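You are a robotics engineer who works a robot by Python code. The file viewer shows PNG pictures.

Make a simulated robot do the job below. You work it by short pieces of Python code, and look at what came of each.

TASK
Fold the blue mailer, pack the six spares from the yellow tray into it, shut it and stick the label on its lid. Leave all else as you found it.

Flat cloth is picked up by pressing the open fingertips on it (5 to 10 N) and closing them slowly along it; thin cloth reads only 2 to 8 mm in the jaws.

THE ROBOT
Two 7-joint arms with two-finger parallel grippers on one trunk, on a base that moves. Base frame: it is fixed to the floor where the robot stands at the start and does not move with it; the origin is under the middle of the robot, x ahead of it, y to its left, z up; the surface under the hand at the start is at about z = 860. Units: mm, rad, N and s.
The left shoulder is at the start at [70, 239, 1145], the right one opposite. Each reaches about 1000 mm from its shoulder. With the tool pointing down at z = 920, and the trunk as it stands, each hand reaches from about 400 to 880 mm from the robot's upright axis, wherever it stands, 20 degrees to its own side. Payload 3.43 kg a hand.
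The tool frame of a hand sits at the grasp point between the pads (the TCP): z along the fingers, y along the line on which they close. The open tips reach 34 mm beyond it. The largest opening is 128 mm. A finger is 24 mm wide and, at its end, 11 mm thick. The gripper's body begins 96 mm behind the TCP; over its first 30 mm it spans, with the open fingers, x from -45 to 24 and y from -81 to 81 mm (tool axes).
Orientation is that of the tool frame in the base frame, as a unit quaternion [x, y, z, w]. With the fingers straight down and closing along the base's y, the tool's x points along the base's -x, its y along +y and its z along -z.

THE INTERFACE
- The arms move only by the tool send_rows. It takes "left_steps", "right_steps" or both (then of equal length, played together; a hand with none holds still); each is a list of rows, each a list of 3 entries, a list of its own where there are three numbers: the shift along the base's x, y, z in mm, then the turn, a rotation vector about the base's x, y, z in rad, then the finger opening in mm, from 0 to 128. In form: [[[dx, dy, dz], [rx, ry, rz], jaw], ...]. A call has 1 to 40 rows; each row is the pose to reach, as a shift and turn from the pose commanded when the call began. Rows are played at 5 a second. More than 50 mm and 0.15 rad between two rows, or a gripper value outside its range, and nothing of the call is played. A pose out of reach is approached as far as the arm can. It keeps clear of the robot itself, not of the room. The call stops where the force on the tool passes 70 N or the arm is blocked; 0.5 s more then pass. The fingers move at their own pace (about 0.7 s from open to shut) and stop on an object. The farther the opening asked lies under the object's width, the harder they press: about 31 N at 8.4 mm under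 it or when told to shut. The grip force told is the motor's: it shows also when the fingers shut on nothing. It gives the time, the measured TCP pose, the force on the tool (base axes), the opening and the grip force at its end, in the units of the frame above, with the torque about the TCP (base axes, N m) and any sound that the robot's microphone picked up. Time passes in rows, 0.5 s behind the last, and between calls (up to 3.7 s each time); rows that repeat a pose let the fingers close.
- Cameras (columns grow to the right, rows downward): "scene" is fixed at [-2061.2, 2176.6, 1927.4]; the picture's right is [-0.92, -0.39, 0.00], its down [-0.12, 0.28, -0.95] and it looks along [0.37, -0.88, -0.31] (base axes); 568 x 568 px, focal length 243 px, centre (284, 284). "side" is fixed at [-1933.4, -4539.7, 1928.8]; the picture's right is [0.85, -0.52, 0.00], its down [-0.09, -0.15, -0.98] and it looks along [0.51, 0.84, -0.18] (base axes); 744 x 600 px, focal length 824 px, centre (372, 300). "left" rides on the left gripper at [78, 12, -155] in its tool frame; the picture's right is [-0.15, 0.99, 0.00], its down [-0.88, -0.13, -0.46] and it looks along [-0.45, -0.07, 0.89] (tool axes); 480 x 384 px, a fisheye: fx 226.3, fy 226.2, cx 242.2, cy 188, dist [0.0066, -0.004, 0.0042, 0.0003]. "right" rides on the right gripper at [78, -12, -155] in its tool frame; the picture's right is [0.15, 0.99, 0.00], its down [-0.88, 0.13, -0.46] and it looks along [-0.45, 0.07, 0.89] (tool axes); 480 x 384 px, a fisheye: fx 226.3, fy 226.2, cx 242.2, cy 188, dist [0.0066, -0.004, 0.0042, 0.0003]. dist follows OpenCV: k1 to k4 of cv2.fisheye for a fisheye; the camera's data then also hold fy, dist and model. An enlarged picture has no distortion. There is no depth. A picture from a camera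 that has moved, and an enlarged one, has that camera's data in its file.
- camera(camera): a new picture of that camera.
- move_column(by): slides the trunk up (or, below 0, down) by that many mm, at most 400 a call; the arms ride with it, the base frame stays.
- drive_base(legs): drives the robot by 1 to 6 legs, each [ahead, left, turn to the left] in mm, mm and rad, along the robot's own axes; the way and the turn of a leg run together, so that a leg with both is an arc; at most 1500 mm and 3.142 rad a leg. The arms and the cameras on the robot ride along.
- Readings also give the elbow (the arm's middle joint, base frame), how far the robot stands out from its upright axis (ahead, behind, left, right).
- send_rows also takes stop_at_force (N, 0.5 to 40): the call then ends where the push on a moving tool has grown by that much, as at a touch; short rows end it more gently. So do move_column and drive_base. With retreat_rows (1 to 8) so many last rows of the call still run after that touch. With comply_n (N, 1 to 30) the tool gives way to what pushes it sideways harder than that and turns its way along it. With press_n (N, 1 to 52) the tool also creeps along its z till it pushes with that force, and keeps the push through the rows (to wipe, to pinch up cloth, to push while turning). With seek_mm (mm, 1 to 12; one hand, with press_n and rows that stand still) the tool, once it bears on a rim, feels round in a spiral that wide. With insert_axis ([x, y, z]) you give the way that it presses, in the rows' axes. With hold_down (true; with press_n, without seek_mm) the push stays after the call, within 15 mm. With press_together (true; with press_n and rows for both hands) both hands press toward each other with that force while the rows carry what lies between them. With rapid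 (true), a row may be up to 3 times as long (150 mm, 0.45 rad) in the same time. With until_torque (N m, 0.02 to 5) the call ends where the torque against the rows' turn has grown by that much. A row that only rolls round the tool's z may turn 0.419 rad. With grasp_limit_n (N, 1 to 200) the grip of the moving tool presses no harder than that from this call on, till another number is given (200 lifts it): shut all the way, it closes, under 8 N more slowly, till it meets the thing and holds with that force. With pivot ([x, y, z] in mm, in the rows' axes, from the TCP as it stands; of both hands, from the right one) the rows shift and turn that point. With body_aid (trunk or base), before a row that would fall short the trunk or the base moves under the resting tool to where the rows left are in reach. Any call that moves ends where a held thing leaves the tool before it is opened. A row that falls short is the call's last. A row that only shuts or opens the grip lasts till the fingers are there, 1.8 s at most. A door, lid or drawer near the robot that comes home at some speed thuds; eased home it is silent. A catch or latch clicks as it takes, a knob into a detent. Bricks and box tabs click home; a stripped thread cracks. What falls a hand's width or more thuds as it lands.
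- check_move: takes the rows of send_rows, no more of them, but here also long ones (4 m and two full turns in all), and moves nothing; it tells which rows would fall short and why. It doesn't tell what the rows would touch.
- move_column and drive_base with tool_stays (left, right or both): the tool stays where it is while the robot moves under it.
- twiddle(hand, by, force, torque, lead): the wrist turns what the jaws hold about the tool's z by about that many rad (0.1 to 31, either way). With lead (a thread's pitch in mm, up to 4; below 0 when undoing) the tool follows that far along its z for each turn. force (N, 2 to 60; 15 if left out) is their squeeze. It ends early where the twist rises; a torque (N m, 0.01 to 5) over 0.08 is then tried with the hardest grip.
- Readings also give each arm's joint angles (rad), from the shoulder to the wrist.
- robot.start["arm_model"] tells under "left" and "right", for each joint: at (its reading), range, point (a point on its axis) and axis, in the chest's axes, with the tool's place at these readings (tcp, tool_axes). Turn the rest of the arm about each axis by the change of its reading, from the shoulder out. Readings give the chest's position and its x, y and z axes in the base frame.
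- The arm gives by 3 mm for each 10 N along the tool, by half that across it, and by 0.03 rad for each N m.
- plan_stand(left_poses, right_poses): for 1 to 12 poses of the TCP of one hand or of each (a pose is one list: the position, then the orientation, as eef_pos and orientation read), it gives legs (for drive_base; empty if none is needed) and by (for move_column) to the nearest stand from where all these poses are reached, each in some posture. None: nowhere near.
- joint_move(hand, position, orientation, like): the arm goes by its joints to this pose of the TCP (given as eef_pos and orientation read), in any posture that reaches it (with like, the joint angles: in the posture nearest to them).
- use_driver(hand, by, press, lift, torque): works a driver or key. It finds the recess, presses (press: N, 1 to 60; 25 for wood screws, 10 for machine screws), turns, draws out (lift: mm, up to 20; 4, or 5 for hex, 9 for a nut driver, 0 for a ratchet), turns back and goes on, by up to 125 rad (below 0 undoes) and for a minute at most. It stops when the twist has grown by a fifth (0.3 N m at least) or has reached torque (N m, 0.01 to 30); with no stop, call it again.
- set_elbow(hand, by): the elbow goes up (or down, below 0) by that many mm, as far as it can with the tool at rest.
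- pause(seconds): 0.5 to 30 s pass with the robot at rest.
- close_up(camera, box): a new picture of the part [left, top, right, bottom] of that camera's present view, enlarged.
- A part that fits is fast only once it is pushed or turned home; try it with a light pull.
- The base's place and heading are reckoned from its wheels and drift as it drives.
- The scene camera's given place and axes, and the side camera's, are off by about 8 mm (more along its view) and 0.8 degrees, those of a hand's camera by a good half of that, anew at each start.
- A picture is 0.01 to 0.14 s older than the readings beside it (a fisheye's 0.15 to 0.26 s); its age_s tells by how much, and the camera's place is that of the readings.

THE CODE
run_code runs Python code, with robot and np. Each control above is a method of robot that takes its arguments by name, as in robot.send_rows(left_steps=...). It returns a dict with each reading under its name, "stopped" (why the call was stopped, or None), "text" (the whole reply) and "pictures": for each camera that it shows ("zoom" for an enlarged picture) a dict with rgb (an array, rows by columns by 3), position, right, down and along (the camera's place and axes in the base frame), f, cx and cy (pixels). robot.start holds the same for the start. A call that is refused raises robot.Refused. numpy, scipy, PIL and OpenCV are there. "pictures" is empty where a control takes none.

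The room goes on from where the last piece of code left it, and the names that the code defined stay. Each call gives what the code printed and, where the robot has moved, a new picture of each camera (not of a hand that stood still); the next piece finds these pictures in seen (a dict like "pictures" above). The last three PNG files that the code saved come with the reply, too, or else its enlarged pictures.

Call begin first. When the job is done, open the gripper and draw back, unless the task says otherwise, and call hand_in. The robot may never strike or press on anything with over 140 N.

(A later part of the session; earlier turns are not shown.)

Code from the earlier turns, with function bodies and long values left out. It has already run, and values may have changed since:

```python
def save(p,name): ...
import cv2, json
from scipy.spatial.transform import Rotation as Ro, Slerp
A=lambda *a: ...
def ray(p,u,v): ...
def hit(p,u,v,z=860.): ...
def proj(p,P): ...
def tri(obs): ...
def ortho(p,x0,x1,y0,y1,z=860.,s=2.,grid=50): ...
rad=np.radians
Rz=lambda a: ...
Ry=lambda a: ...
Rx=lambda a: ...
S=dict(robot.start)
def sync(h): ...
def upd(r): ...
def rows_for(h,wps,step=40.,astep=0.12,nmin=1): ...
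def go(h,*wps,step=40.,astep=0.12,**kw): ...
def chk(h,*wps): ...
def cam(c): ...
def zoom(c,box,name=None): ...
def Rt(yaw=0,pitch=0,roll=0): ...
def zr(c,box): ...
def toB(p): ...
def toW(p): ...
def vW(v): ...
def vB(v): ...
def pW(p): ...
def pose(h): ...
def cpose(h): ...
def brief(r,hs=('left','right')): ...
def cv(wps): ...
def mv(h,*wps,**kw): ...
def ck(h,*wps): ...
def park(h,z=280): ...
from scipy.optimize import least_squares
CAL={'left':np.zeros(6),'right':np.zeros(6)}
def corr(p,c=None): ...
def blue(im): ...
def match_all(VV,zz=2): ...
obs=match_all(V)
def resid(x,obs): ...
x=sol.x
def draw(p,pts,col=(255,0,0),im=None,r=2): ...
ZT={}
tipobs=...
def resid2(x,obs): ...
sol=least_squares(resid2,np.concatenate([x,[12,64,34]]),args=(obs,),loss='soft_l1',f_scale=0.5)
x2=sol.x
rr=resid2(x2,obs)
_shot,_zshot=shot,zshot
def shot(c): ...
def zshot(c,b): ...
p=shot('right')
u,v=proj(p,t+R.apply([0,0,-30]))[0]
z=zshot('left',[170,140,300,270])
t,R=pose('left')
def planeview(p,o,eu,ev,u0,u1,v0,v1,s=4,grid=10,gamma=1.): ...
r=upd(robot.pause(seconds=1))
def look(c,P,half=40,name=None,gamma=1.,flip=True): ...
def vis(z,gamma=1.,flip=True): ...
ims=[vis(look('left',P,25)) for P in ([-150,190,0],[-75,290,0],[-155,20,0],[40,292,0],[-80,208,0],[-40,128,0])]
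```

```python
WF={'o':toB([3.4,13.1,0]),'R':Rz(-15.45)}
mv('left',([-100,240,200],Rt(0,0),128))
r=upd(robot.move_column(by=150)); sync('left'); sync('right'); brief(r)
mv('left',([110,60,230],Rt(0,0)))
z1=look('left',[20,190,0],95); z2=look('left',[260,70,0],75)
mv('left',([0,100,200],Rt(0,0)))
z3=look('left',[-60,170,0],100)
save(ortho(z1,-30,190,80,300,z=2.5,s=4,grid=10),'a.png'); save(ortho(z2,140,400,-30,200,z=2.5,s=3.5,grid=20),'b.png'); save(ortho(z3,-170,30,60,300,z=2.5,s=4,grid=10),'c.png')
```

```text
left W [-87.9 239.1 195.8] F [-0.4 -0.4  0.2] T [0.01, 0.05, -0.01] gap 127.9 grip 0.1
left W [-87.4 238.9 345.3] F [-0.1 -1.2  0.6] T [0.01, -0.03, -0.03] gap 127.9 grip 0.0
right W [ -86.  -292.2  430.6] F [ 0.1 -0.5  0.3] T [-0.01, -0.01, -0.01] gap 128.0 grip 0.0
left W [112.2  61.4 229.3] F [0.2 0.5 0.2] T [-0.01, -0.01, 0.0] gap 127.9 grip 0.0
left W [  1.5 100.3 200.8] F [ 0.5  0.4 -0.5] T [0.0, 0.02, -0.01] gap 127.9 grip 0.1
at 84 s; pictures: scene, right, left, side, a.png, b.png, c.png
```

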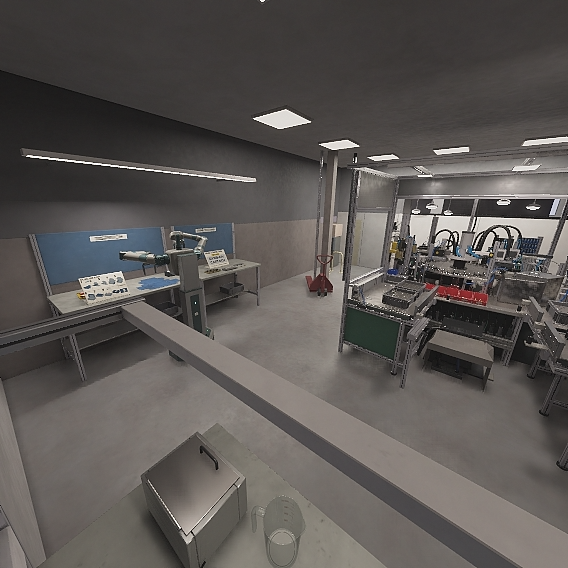

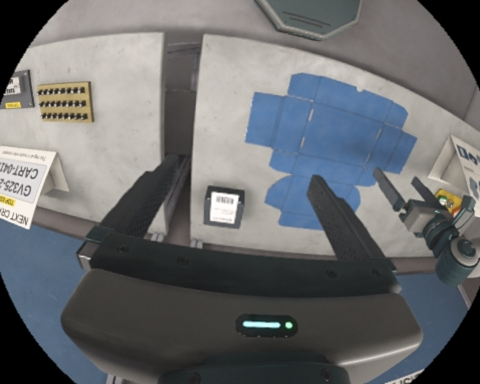

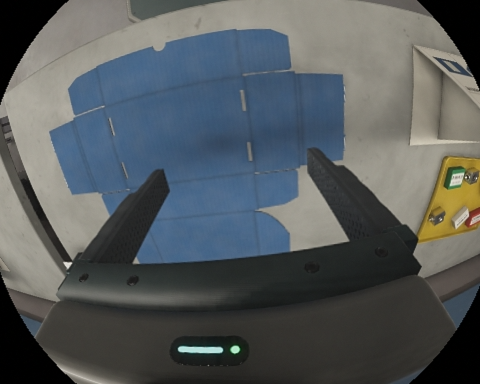

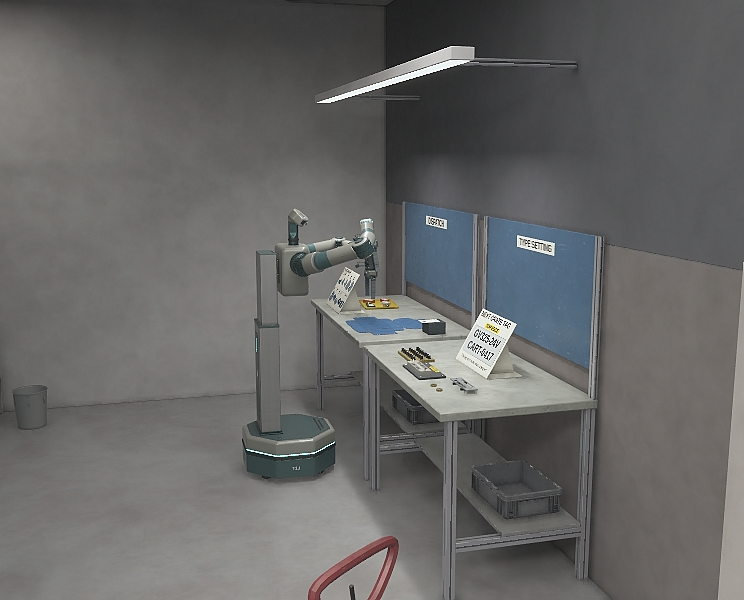

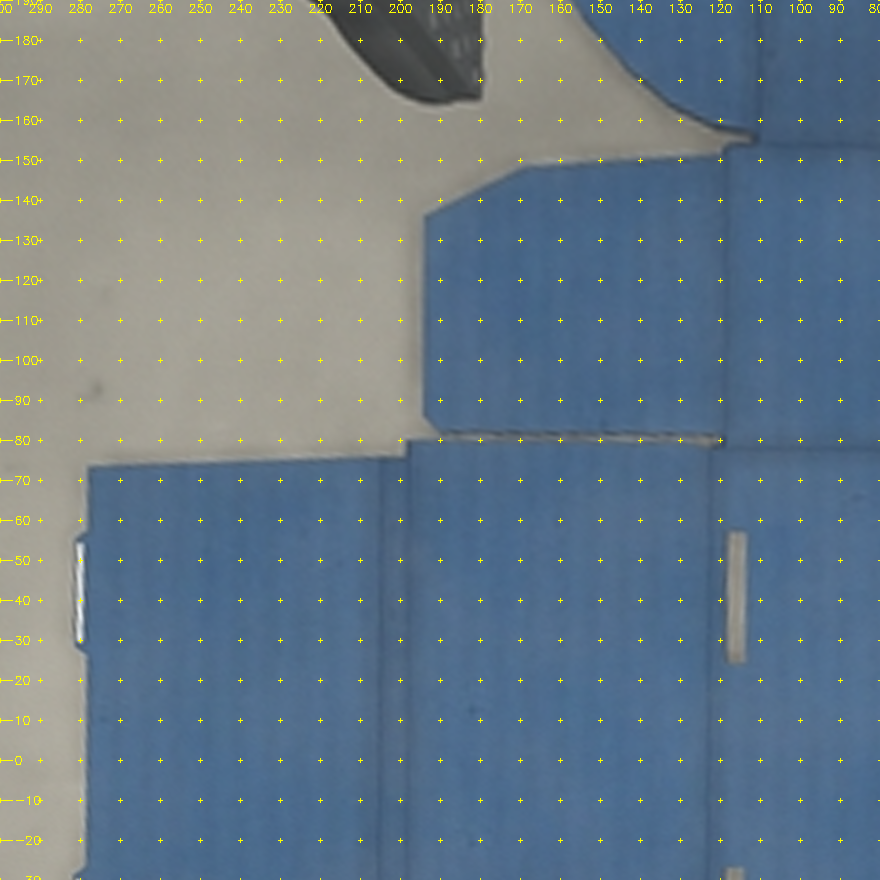

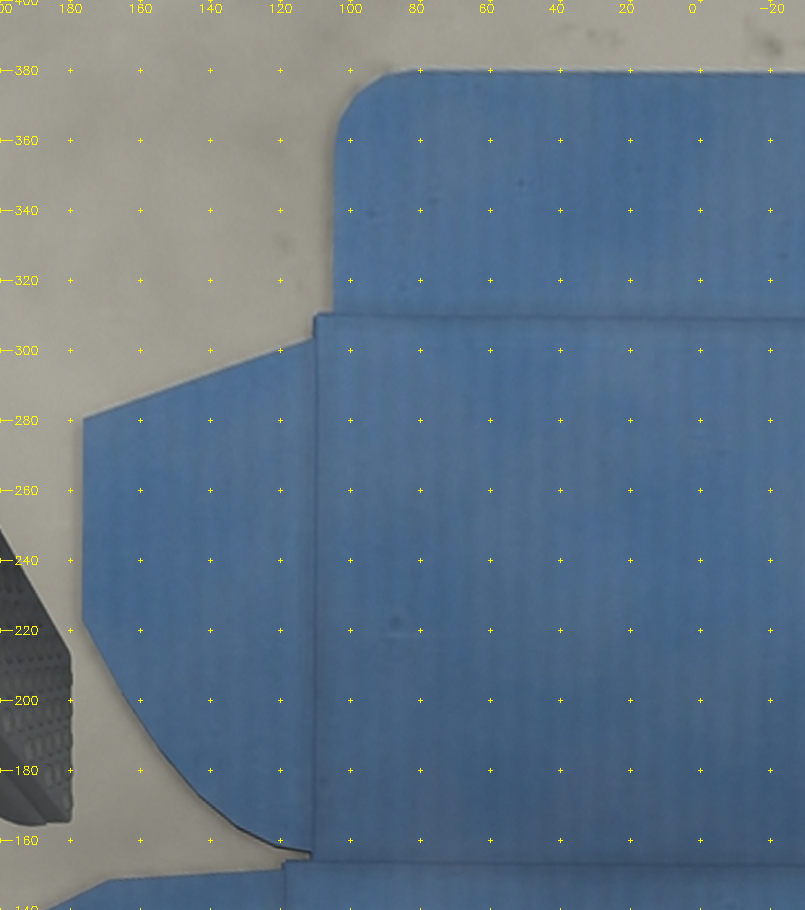

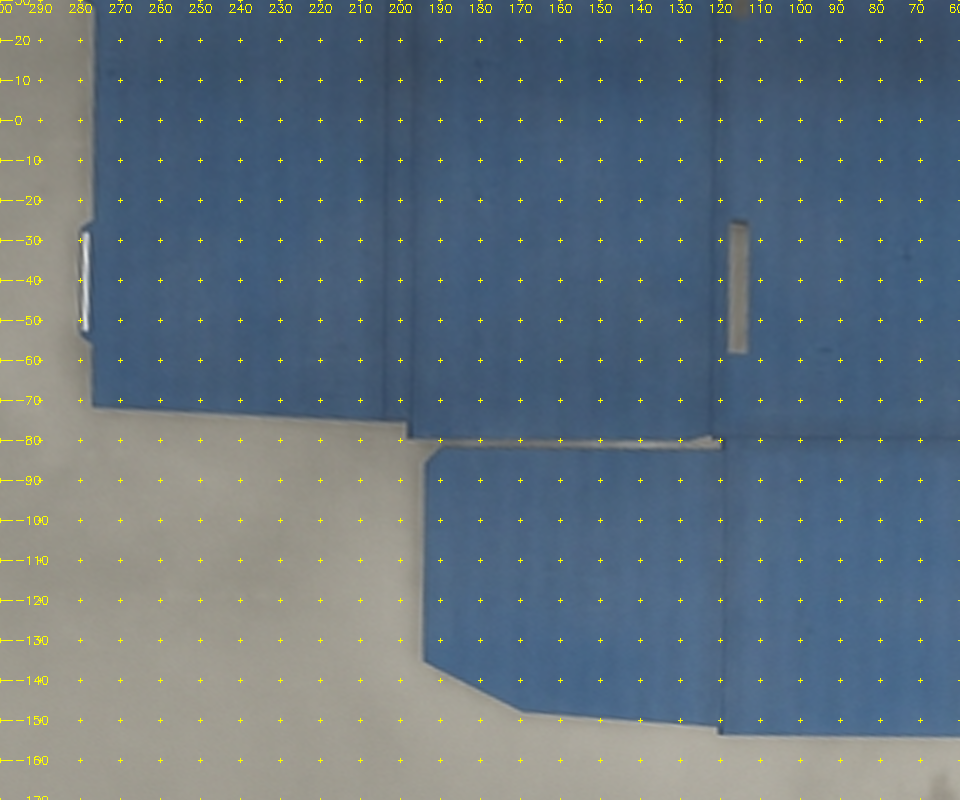

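```python
ZH=1.5
def T4(R=None,t=(0,0,0)):
    M=np.eye(4); M[:3,3]=t
    if R is not None: M[:3,:3]=R.as_matrix()
    return M
def hinge(p,ax,deg): 
    R=Ro.from_rotvec(A(ax)*rad(deg)); return T4(R,A(p)-R.apply(A(p)))
ANG=dict(F=0,B=0,FL=0,FR=0,BL=0,BR=0,OL=0,OR=0,SL=0,SR=0,IL=0,IR=0,lid=0,tuck=0,WL=0,WR=0)
def panels(a=None,**kw):
    a=dict(ANG if a is None else a); a.update(kw); P={}
    def add(n,M,xy): 
        q=np.array([[x,y,ZH,1] for x,y in xy],float); P[n]=(q@M.T)[:,:3]
    add('base',np.eye(4),[(-78.5,-122),(78.5,-122),(78.5,122),(-78.5,122)])
    for n,sx in (('F',-1),('B',1)):
        M=hinge([sx*78.5,0,ZH],[0,-sx,0],a[n]); add(n,M,[(sx*78.5,-118.5),(sx*154,-118.5),(sx*154,118.5),(sx*78.5,118.5)])
        for m,sy in (('L',1),('R',-1)):
            add(n+m,M@hinge([0,sy*118.5,ZH],[sy,0,0],a[n+m]),[(sx*x,sy*y) for x,y in [(81.5,118.5),(81.5,190),(86,194),(135.5,194),(148,169),(152,118.5)]])
    Ml=M@hinge([154,0,ZH],[0,-1,0],a['lid']); add('lid',Ml,[(154,-110),(309.5,-110),(309.5,110),(154,110)])
    add('tuck',Ml@hinge([309.5,0,ZH],[0,-1,0],a['tuck']),[(309.5,-104.5),(358,-104.5),(373,-99),(379.5,-84),(379.5,84),(373,99),(358,104.5),(309.5,104.5)])
    for m,sy in (('L',1),('R',-1)):
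        add('W'+m,Ml@hinge([0,sy*110,ZH],[sy,0,0],a['W'+m]),[(x,sy*y) for x,y in [(156.5,110),(158,121),(163,132),(173,143),(186,154),(202,165),(222,176),(280,176),(303,110)]])
        M=hinge([0,sy*122,ZH],[sy,0,0],a['O'+m]); add('O'+m,M,[(-79.5,sy*122),(-79.5,sy*197.5),(79.5,sy*197.5),(79.5,sy*122)])
        M=M@hinge([0,sy*197.5,ZH],[sy,0,0],a['S'+m]); add('S'+m,M,[(-75.5,sy*197.5),(-75.5,sy*204.5),(75.5,sy*204.5),(75.5,sy*197.5)])
        M=M@hinge([0,sy*204.5,ZH],[sy,0,0],a['I'+m]); add('I'+m,M,[(-75.5,sy*204.5),(-72.5,sy*277.5),(72.5,sy*277.5),(75.5,sy*204.5)])
        for k,sx in enumerate((-1,1)): add('slot%s%d'%(m,k),np.eye(4),[(sx*25,sy*113),(sx*58,sy*113),(sx*58,sy*118),(sx*25,sy*118)])
    return P
def overlay(p,names=None,gamma=0.8,scale=1,flip=None,**kw):
    im=vis(p,gamma,False)
    if scale!=1: im=cv2.resize(im,None,fx=scale,fy=scale,interpolation=cv2.INTER_CUBIC)
    for n,q in panels(**kw).items():
        if names and n not in names: continue
        pts=np.vstack([np.linspace(q[i],q[(i+1)%len(q)],8) for i in range(len(q))])
        if ((pts-p['position'])@p['along']).min()<5 and p.get('model')!='fisheye': continue
        uv=(proj(p,pts)+0.5)*scale-0.5
        cv2.polylines(im,[np.round(np.clip(uv,-3000,3000)*16).astype(np.int32)],True,(255,255,0),1,cv2.LINE_AA,4)
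    if flip is None: flip=p['down'][2]>0 if abs(p['along'][2])<0.7 else p['down'][0]>0
    return np.ascontiguousarray(im[::-1,::-1]) if flip else im
def at(P,R,loc=(0,0,34)): return A(P)-R.apply(A(loc))
def tipof(h,loc=(0,0,34)):
    t,R=pose(h); return t+R.apply(A(loc))
def still(h,n=3,**kw): return mv(h,(None,None,None,n),**kw)
def rest(s=0.6,hs=('left','right')):
    r=upd(robot.pause(seconds=s)); brief(r,hs); return r
Rh=Rt(-90,20)
mv('left',(at([35,75,100],Rh),Rh,40),(at([35,75,14],Rh),Rh))
mv('left',(at([35,75,0],Rh),Rh),step=2,stop_at_force=3)
r=still('left',8,press_n=15,hold_down=True); print(r['text'][-300:])
R0=Rt(0,-1)
mv('right',([-180,-150,200],R0,0),(at([-166,-60,12],R0,(-12,0,34)),R0))
mv('right',(at([-166,-60,-5],R0,(-12,0,34)),R0),step=1.5,stop_at_force=2)
print(tipof('right',(-12,0,34)),tipof('left'))
save(overlay(shot('left'),scale=2),'a.png')
```

```text
left W [35.2 88.1 45.3] F [0.2 0.6 0.2] T [0.01, 0.01, 0.01] gap 40.6 grip 0.1
left W [35.6 86.  37.2] F [0.4 0.  0.1] T [0.01, -0.02, 0.0] gap 40.6 grip 0.0
STOPPED stopped in row 6 (left hand): the force on the tool changed by as much as was asked; the commanded pose now lies on the row's line, as far along as the tool got
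left W [34.5 85.  39.1] F [-2.4  4.6 12.7] T [0.15, 0.02, 0.02] gap 40.1 grip 0.0
n about the tool's z of: [2.269, -3.491]
trunk travel left (down, up): [-781.0, 159.0]
robot x, y, heading: [148.7, -41.5, -0.285]
stands out: [671.0, 299.0, 563.0, 618.0]
chest position: [154.7, -43.8, 1301.6]
chest axes: [[0.961, -0.2766, -0.0024], [0.2766, 0.961, -0.0001], [0.0023, -0.0006, 1.0]]
right W [-176.5  -62.    49. ] F [-0.5 -0.4 -0.6] T [0.02, 0.01, 0.01] gap 0.0 grip 21.5
right W [-178.4  -59.3   33.7] F [ 0.2 -0.4  1.1] T [0.02, -0.03, -0.03] gap 0.0 grip 21.9
STOPPED stopped in row 12 (right hand): the force on the tool changed by as much as was asked; the commanded pose now lies on the row's line, as far along as the tool got
[-166.8  -59.4   -0.4] [34.7 73.   7.2]
at 99 s; pictures: scene, right, left, side, a.png
```

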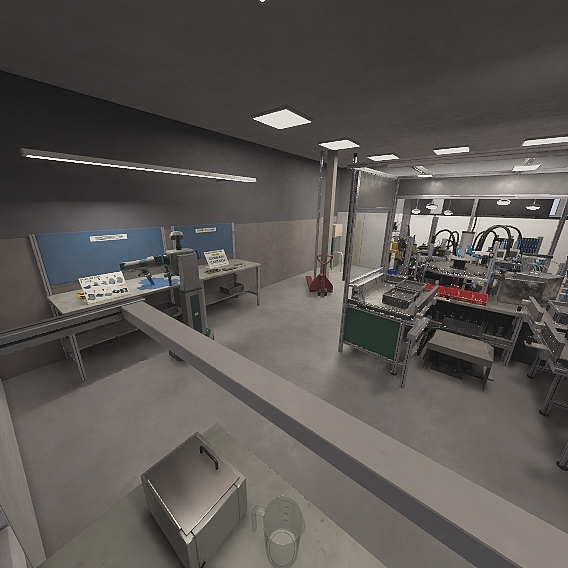

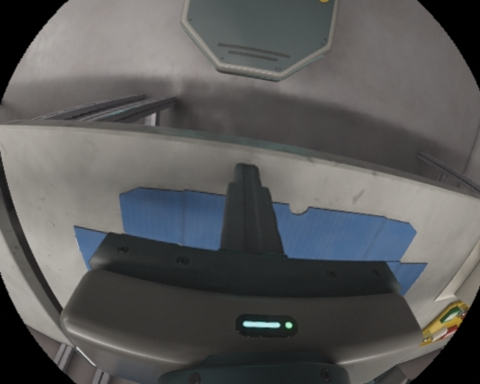

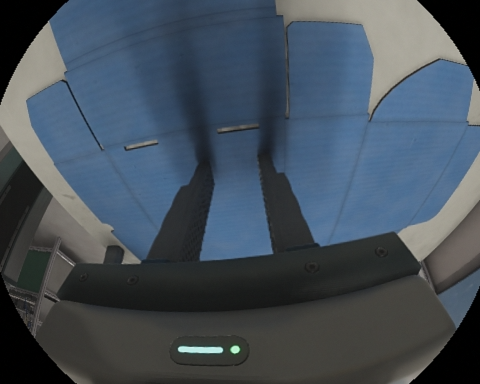

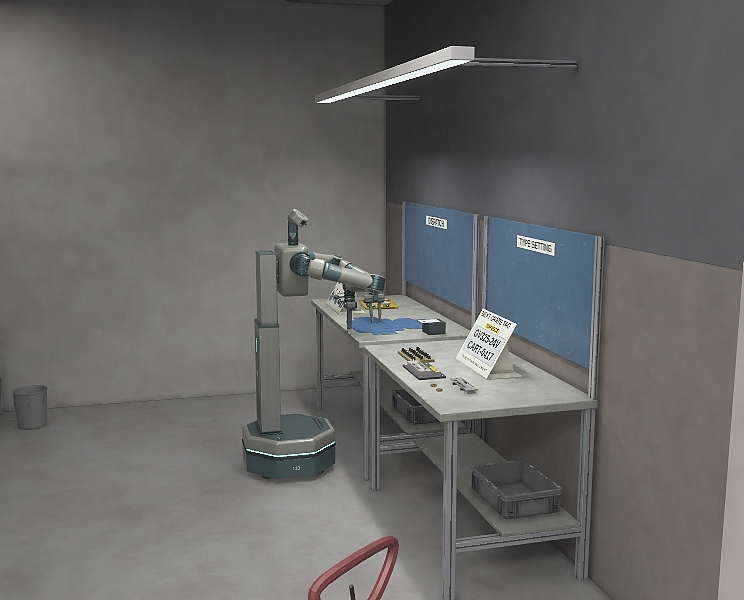

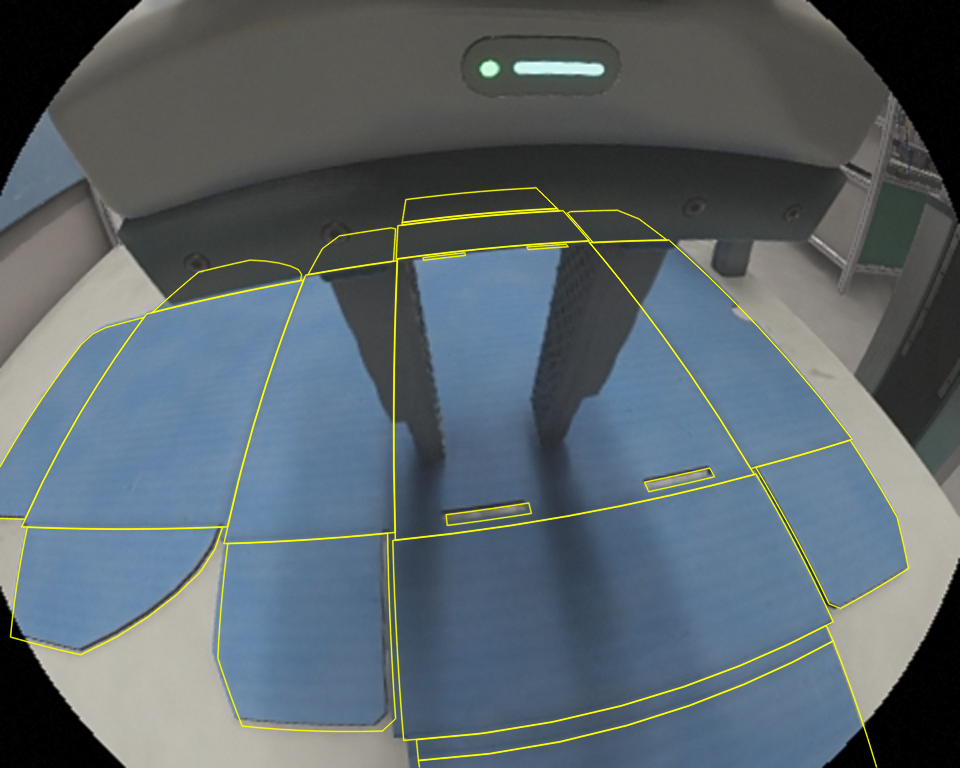

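```python
def rel(h,d,R=None,jaw=None,**kw):
    p,R0=cpose(h); return mv(h,(p+A(d),R,jaw),**kw)
LF=(-12,0,34)
rel('right',[0,0,0.7])
rel('right',[18,0,0],step=1.5,stop_at_force=4); print(tipof('right',LF))
rel('right',[1,0,0]); rest(); print(tipof('right',LF))
```

```text
right W [-178.4  -59.3   33.7] F [ 0.5 -0.9  1. ] T [-0.02, -0.03, 0.0] gap 0.0 grip 21.4
right W [-165.5  -60.9   32.6] F [-0.2 -0.1 -0.3] T [-0.0, 0.01, 0.0] gap 0.0 grip 21.7
STOPPED stopped in row 13 (right hand): the force on the tool changed by as much as was asked; the commanded pose now lies on the row's line, as far along as the tool got
[-154.1  -61.    -1.6]
right W [-165.3  -60.3   32.9] F [-1.5 -1.6  0.2] T [-0.02, 0.04, 0.02] gap 0.0 grip 22.0
left W [35.1 84.7 39.1] F [-0.   2.3 13.3] T [0.06, 0.03, 0.14] gap 40.1 grip 0.1
right W [-164.5  -59.7   35.2] F [-2.   0.2  0.4] T [-0.01, 0.08, 0.01] gap 0.0 grip 21.3
[-153.2  -59.8    1. ]
at 103 s; pictures: scene, right, side
```

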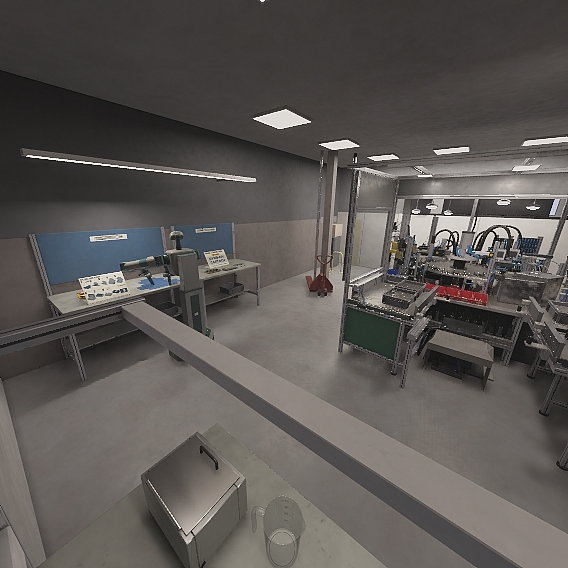

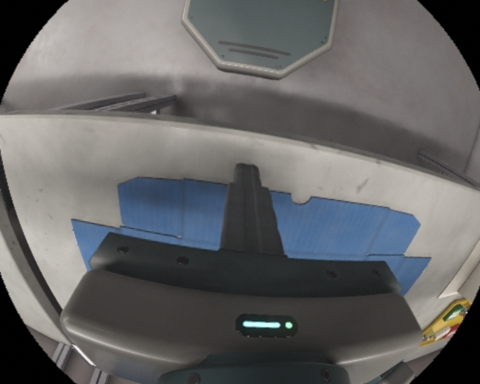

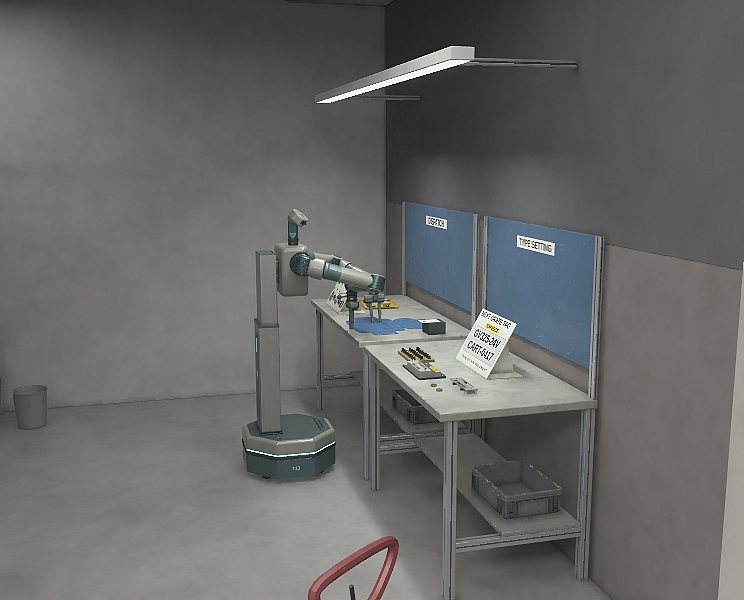

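```python
rel('right',[1.5,0,0]); rest()
p0,_=cpose('right')
def arcF(th): return p0+A(75.5*(1-np.cos(rad(th))),0,75.5*np.sin(rad(th)))
mv('right',*[(arcF(t),None) for t in np.arange(1,8.1,1)]); rest()
mv('right',*[(arcF(t),None) for t in np.arange(9,16.1,1)]); rest()
z=look('left',[-130,0,10],60); save(overlay(z,F=16),'a.png')
```

```text
right W [-164.4  -59.6   35.1] F [-5.4 -1.8  1.7] T [-0.06, 0.15, -0.05] gap 0.0 grip 21.9
left W [35.1 84.7 39.1] F [-0.4  2.  13.8] T [0.06, 0.06, 0.1] gap 40.1 grip 0.1
right W [-164.3  -59.5   35.1] F [-6.  -1.9  1.6] T [-0.06, 0.15, -0.03] gap 0.0 grip 22.1
right W [-162.4  -57.4   44.8] F [-1.1  0.2  0.5] T [-0.02, 0.03, -0.01] gap 0.0 grip 21.7
left W [34.7 85.4 38.5] F [-0.   1.6 14.5] T [0.11, 0.03, 0.12] gap 40.1 grip 0.0
right W [-162.4  -57.3   44.8] F [-0.3  0.2  0.2] T [0.0, 0.0, 0.02] gap 0.0 grip 21.7
right W [-160.3  -61.    54.4] F [-0.2 -0.1 -0.1] T [-0.02, 0.03, 0.02] gap 0.0 grip 21.9
left W [34.7 85.4 38.5] F [-0.1  1.8 15. ] T [0.07, 0.06, 0.1] gap 40.1 grip 0.0
right W [-160.4  -61.    54.9] F [-0.2  0.3 -0.7] T [-0.0, -0.03, 0.0] gap 0.0 grip 21.6
at 109 s; pictures: scene, right, side, a.png
```

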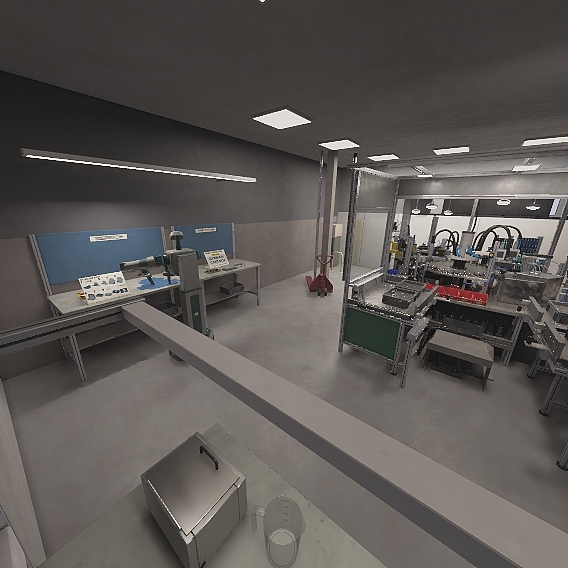

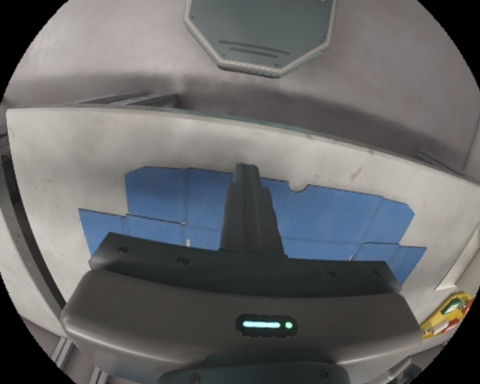

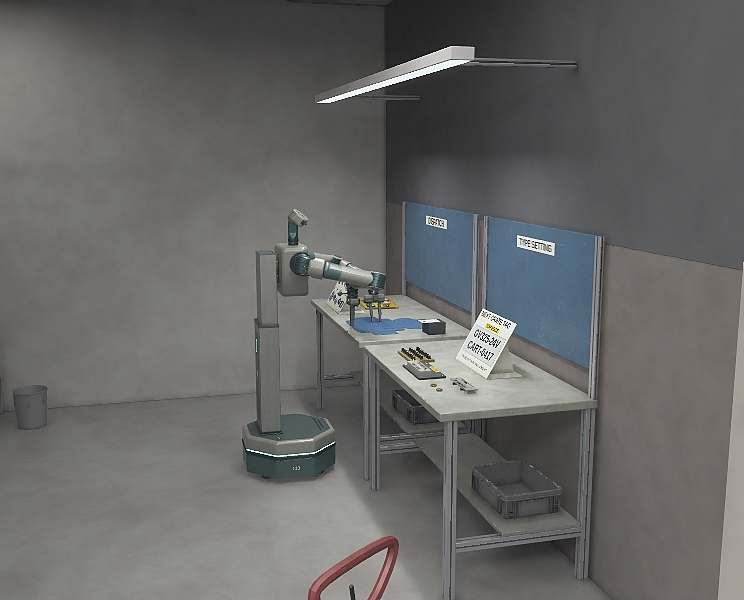

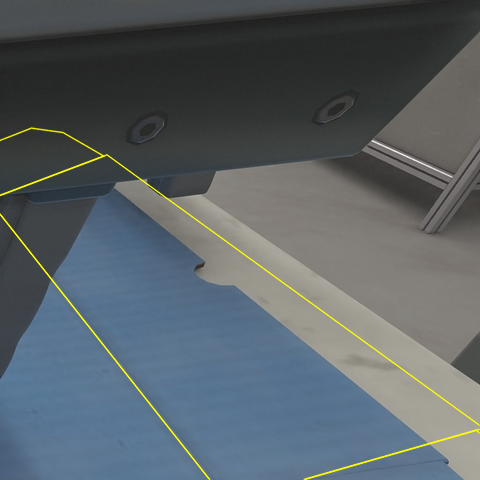

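```python
rel('right',[0,0,60]); rel('left',[0,10,80]); 
mv('left',([-40,150,200],Rt(-90,0),80))
mv('right',([-20,-150,200],Rt(-90,0),60))
pl=shot('left'); save(ortho(pl,-180,180,-300,300,z=2.5,s=1.8,grid=0),'a.png')
def slots(p,z=1.5,s=3,verbose=True):
    out=[]
    for sx in (-1,1):
        for sy in (-1,1):
            cx,cy=sx*41.5,sy*115.5
            im=ortho(p,cx-32,cx+32,cy-18,cy+18,z=z,s=s,grid=0); b=blue(im)
            m=(b<0.5*np.median(b)).astype(np.uint8)
            n,lab,st,ce=cv2.connectedComponentsWithStats(m)
            for k in range(1,n):
                w,h=st[k,2]/s,st[k,3]/s
                if 28<h<39 and 2<w<11 and st[k,1]>0 and st[k,1]+st[k,3]<m.shape[0]: out.append((cx,cy,cx+32-ce[k,1]/s,cy+18-ce[k,0]/s))
    return np.array(out)
def fit2d(o):
    a=o[:,:2];b=o[:,2:];ma,mb=a.mean(0),b.mean(0);a=a-ma;b=b-mb
    th=np.arctan2((a[:,0]*b[:,1]-a[:,1]*b[:,0]).sum(),(a*b).sum()); c,s_=np.cos(th),np.sin(th)
    t=mb-A(c*ma[0]-s_*ma[1],s_*ma[0]+c*ma[1]); return float(t[0]),float(t[1]),float(np.degrees(th))
def reframe(dx,dy,dth):
    global WF
    WF={'o':toB([dx,dy,0]),'R':WF['R']*Rz(dth)}; print('frame',WF['o'],np.degrees(WF['R'].as_rotvec()[2]).round(2))
o=slots(pl); print(o,fit2d(o))
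```

```text
right W [-160.4  -60.1  113.2] F [0.5 0.  0.8] T [0.02, 0.01, -0.02] gap 0.0 grip 21.8
left W [ 34.8  96.  111. ] F [-0.3  0.7  0.6] T [-0.03, 0.01, 0.02] gap 40.1 grip 0.0
left W [-41.4 149.8 193.4] F [-0.3  1.  -0.2] T [0.02, -0.03, -0.02] gap 80.3 grip 0.1
right W [ -18.4 -149.3  202.1] F [-0.6  0.3  0.1] T [0.01, -0.01, 0.0] gap 60.1 grip 0.1
[[-41.5 115.5 -40.4 113.4]
 [ 41.5 115.5  43.6 113.6]] (1.7636653814006715, -1.9966174729712378, 0.0809477884708743)
at 117 s; pictures: scene, right, left, side, a.png
```

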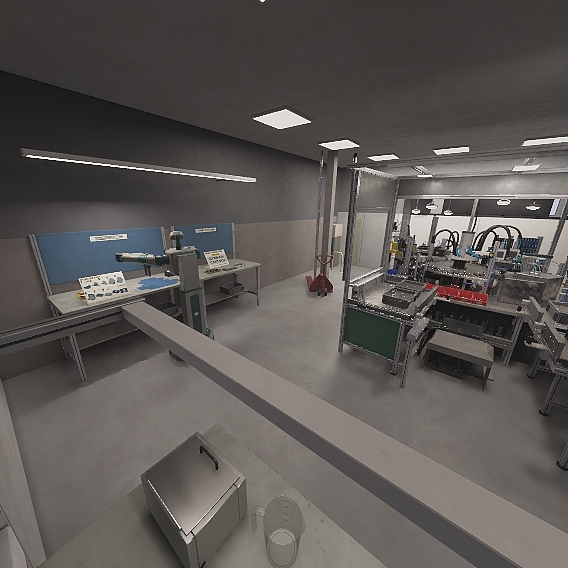

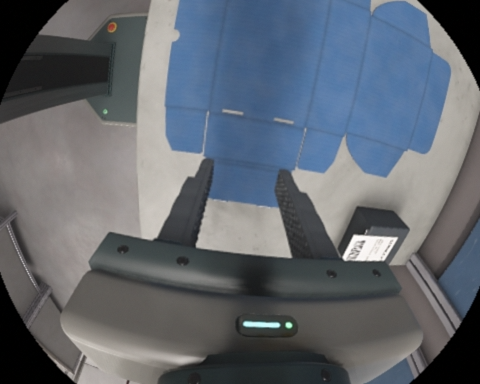

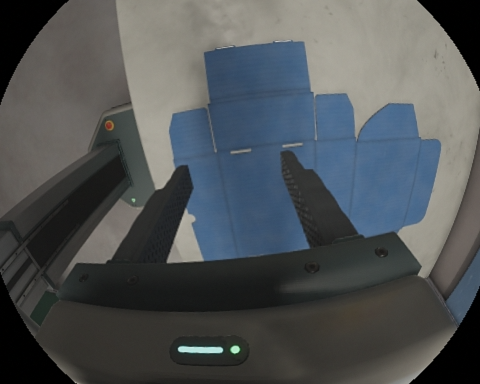

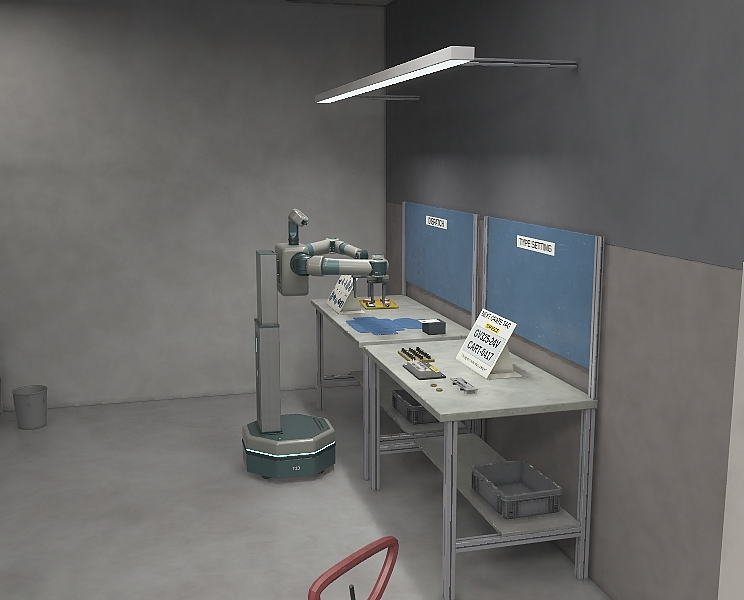

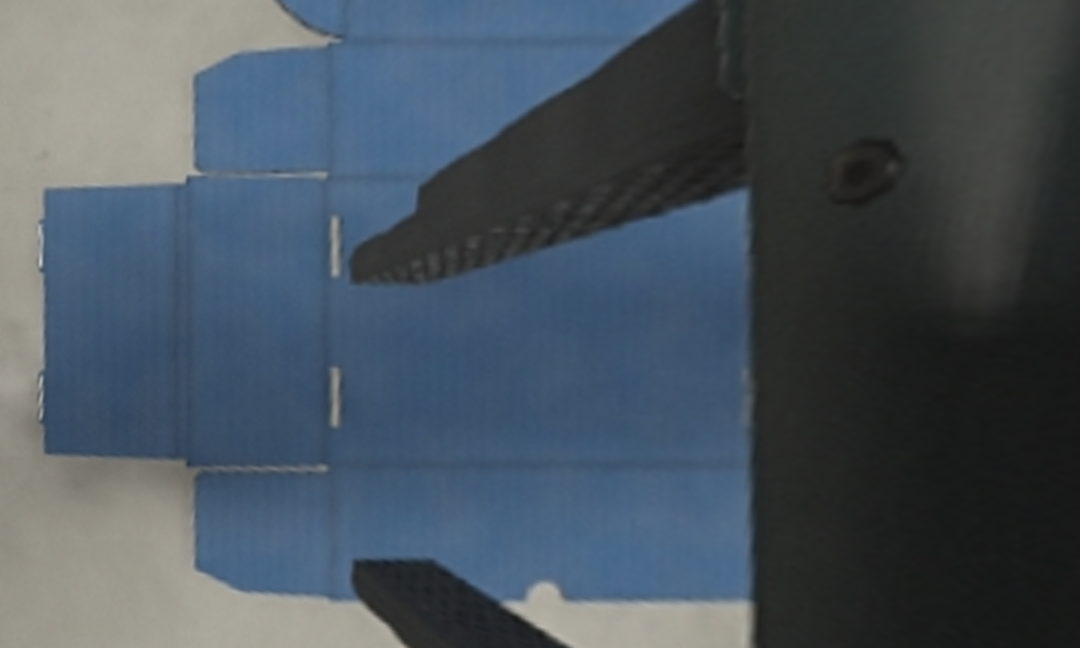

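```python
def hold(h,P,R,gap,F=20,z0=16,up=90):
    mv(h,(at([P[0],P[1],up],R),R,gap),(at([P[0],P[1],z0],R),R))
    mv(h,(at([P[0],P[1],0],R),R),step=2,stop_at_force=3)
    return still(h,8,press_n=F,hold_down=True)
hold('right',[35,0],Rt(-90,-25),55,F=25)
Rl=Ry(-3)*Rt(-90,0); LP=(0,-40,34)
mv('left',(at([-163,45,60],Rl,LP),Rl,80),(at([-163,45,10],Rl,LP),Rl))
mv('left',(at([-163,45,-5],Rl,LP),Rl),step=1.5,stop_at_force=2); print(tipof('left',LP),tipof('left',(0,40,34)))
rel('left',[0,0,0.3])
rel('left',[16,0,0],step=1.5,stop_at_force=5); print(tipof('left',LP))
rel('left',[2,0,0]); rest(); print(tipof('left',LP))
z=look('left',[-154,45,0],25,'a.png',0.6)
```

```text
right W [ 35.9 -12.6  50.5] F [ 0.1  0.2 -0.5] T [0.0, -0.01, -0.05] gap 55.1 grip 0.0
right W [ 35.3 -13.3  39.3] F [-0.3  0.6  0.4] T [0.02, 0.04, -0.03] gap 55.1 grip 0.1
STOPPED stopped in row 8 (right hand): the force on the tool changed by as much as was asked; the commanded pose now lies on the row's line, as far along as the tool got
right W [ 36.4 -11.4  39. ] F [-3.5 -8.1 22.7] T [-0.25, 0.2, 0.01] gap 55.1 grip 0.0
left W [-125.    45.3   40.2] F [ 0.  -0.4 -0.7] T [-0.01, -0.01, -0.02] gap 80.3 grip 0.0
left W [-125.2   44.9   37.3] F [ 1.7 -0.9  0.6] T [0.01, -0.02, 0.04] gap 80.0 grip 0.0
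STOPPED stopped in row 4 (left hand): the force on the tool changed by as much as was asked; the commanded pose now lies on the row's line, as far along as the tool got
[-163.3   44.6    1.3] [-83.5  45.    5.4]
left W [-125.3   44.9   37.4] F [ 0.6 -0.2  0.3] T [-0.02, 0.03, 0.04] gap 80.0 grip 0.1
left W [-112.7   44.9   36.9] F [-1.7  0.5  0.5] T [-0.04, 0.03, -0.04] gap 80.4 grip 0.3
STOPPED stopped in row 11 (left hand): the force on the tool changed by as much as was asked; the commanded pose now lies on the row's line, as far along as the tool got
[-151.1   44.8    1.1]
left W [-112.3   44.9   37.2] F [-4.  -0.5 -0.6] T [0.01, 0.11, 0.0] gap 80.6 grip 2.0
left W [-112.2   43.6   37.4] F [-4.   0.6 -1.2] T [-0.02, 0.11, -0.03] gap 80.6 grip 2.1
right W [ 38.2 -11.1  38.9] F [ 0.2 -7.6 25.3] T [-0.18, 0.24, 0.07] gap 55.1 grip 0.1
[-150.7   43.5    1.7]
at 131 s; pictures: scene, right, left, side, a.png
```

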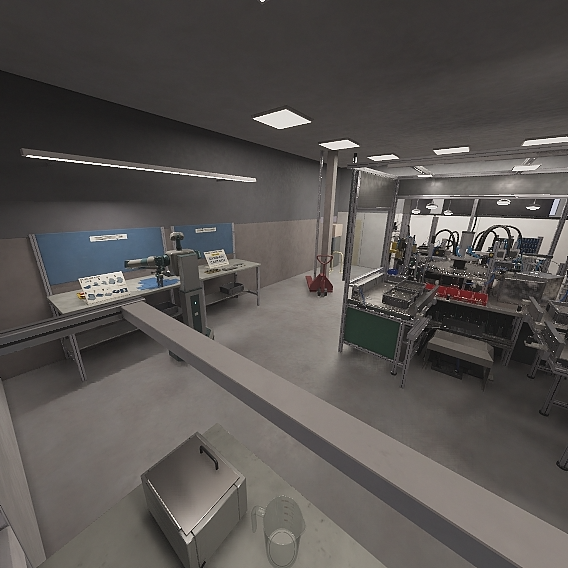

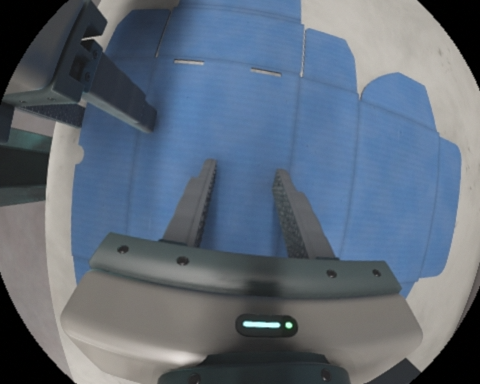

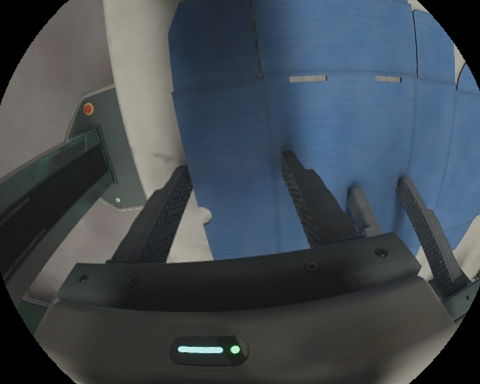

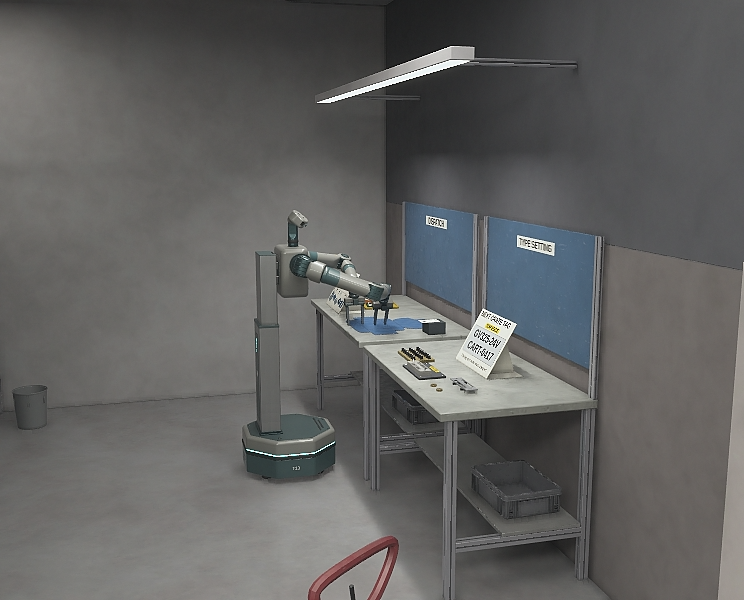

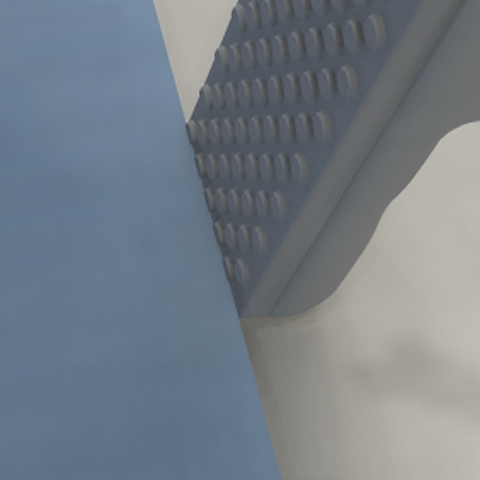

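```python
rel('left',[2.5,0,0]); rest(hs=['left'])
p0,_=cpose('left')
ims=[]
for th in (2,4,7,10):
    mv('left',(arcF(th),None,None,3)); print(th,tipof('left',LP)); ims.append(vis(look('left',tipof('left',LP)+A(0,30,0),40),0.7))
save(np.vstack([np.hstack(ims[:2]),np.hstack(ims[2:])]),'a.png'); rest()
```

```text
left W [-111.9   43.7   37.7] F [-5.6 -0.4 -0.7] T [-0.04, 0.18, 0.01] gap 81.4 grip 2.8
left W [-112.7   44.5   37.5] F [-5.6 -0.6 -0.5] T [0.02, 0.15, 0.0] gap 81.4 grip 2.3
left W [-111.2   44.7   39.5] F [-4.8  0.  -1.5] T [0.04, 0.07, -0.01] gap 81.3 grip 2.8
2 [-149.8   44.6    3.9]
left W [-111.5   45.3   41.1] F [-5.9  1.6 -1.6] T [0.02, 0.17, -0.07] gap 81.4 grip 2.4
4 [-150.    45.3    5.5]
left W [-111.3   44.4   45. ] F [-5.   1.2 -1.6] T [0.05, 0.17, -0.11] gap 81.4 grip 3.6
7 [-149.9   44.4    9.4]
left W [-110.5   44.8   50.1] F [-6.2  1.2 -2.1] T [0.07, 0.14, -0.07] gap 81.4 grip 2.9
10 [-149.1   44.8   14.5]
left W [-110.5   44.8   50.3] F [-5.5  1.3 -1.9] T [0.06, 0.1, -0.06] gap 81.4 grip 3.1
right W [ 38.4 -10.8  38.9] F [ 0.  -6.5 23.9] T [-0.14, 0.21, 0.04] gap 55.1 grip 0.1
at 135 s; pictures: scene, left, side, a.png
```

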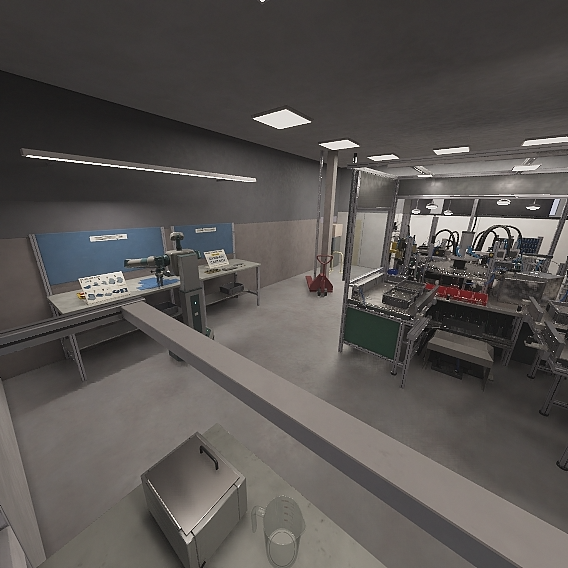

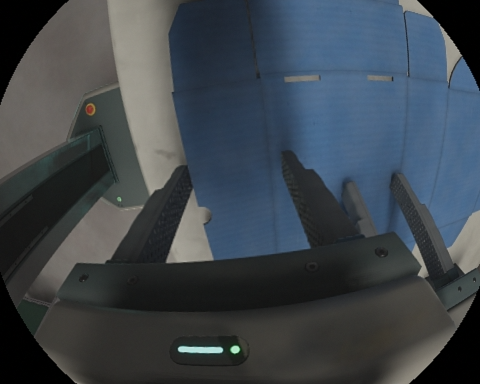

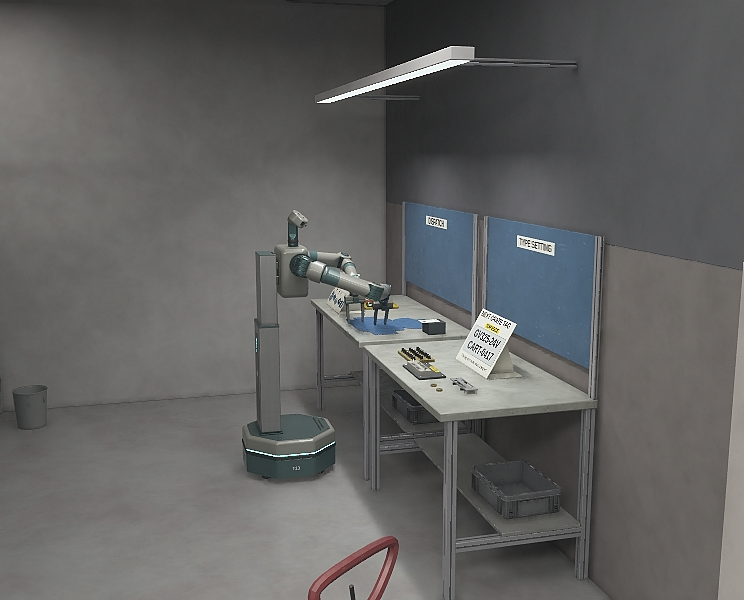

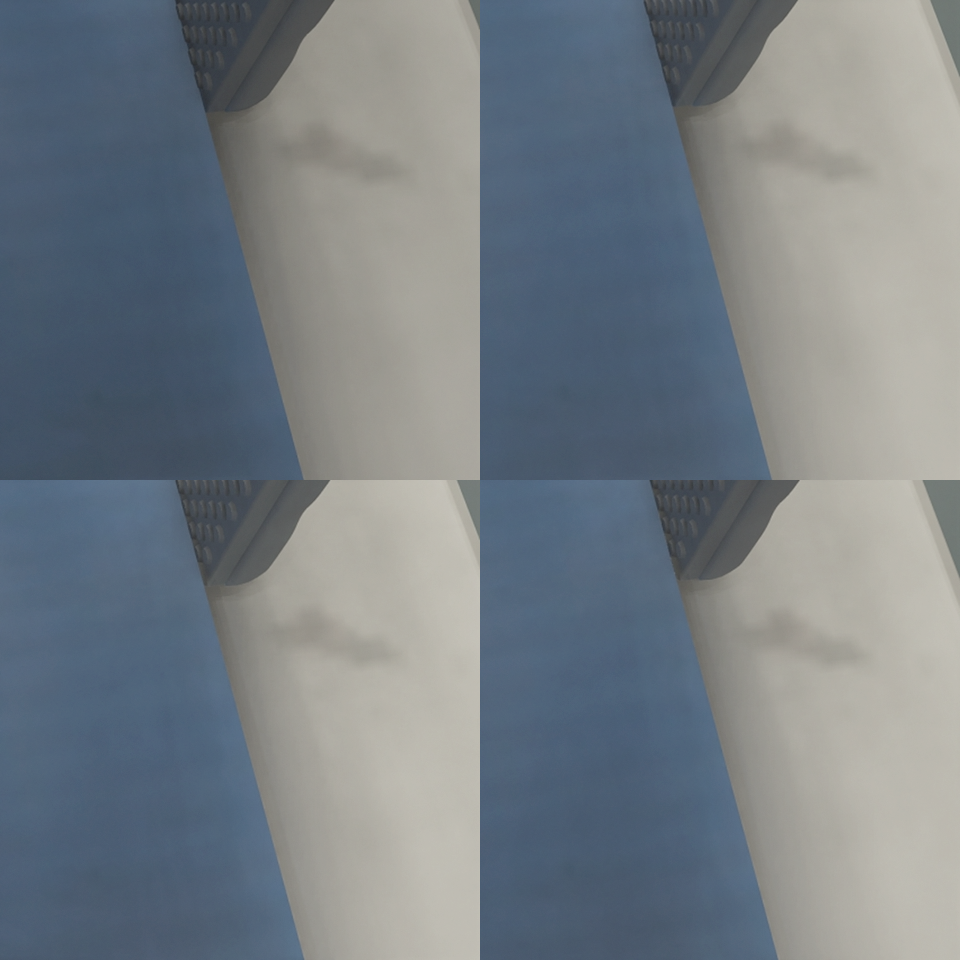

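```python
def arcF(th,dr=0): return p0+A(75.5-(75.5-dr)*np.cos(rad(th)),0,(75.5-dr)*np.sin(rad(th)))
def tang(th,h='left'):
    F=vW(S[h+'_wrist_force']); return round(float(-F[0]*np.sin(rad(th))-F[2]*np.cos(rad(th))),2),round(float(-F[0]*np.cos(rad(th))+F[2]*np.sin(rad(th))),2)
last=10
for th in (20,30,45,60):
    mv('left',*[(arcF(t,1 if th<50 else 2),None) for t in np.linspace(last,th,6)[1:]],(None,None,None,3)); last=th; print(th,tipof('left',LP),tang(th))
save(overlay(shot('left'),scale=2,F=60),'a.png')
```

```text
left W [-106.9   45.1   61.4] F [-8.5  1.6 -2.2] T [0.08, 0.23, -0.08] gap 81.9 grip 4.0
20 [-145.6   45.2   26. ] (4.98, 7.26)
left W [-101.1   45.8   73. ] F [-7.   2.5 -1.8] T [0.12, 0.18, -0.16] gap 81.5 grip 3.7
30 [-139.8   45.8   37.5] (5.07, 5.18)
left W [-89.1  45.4  89.2] F [-5.4  1.   0.3] T [0.07, 0.21, 0.0] gap 81.3 grip 3.1
45 [-127.8   45.4   53.7] (3.58, 4.0)
left W [-72.5  45.1 101.6] F [-5.   0.4  1. ] T [-0.04, 0.24, -0.02] gap 81.3 grip 2.6
60 [-111.2   44.9   66.1] (3.82, 3.36)
at 142 s; pictures: scene, left, side, a.png
```

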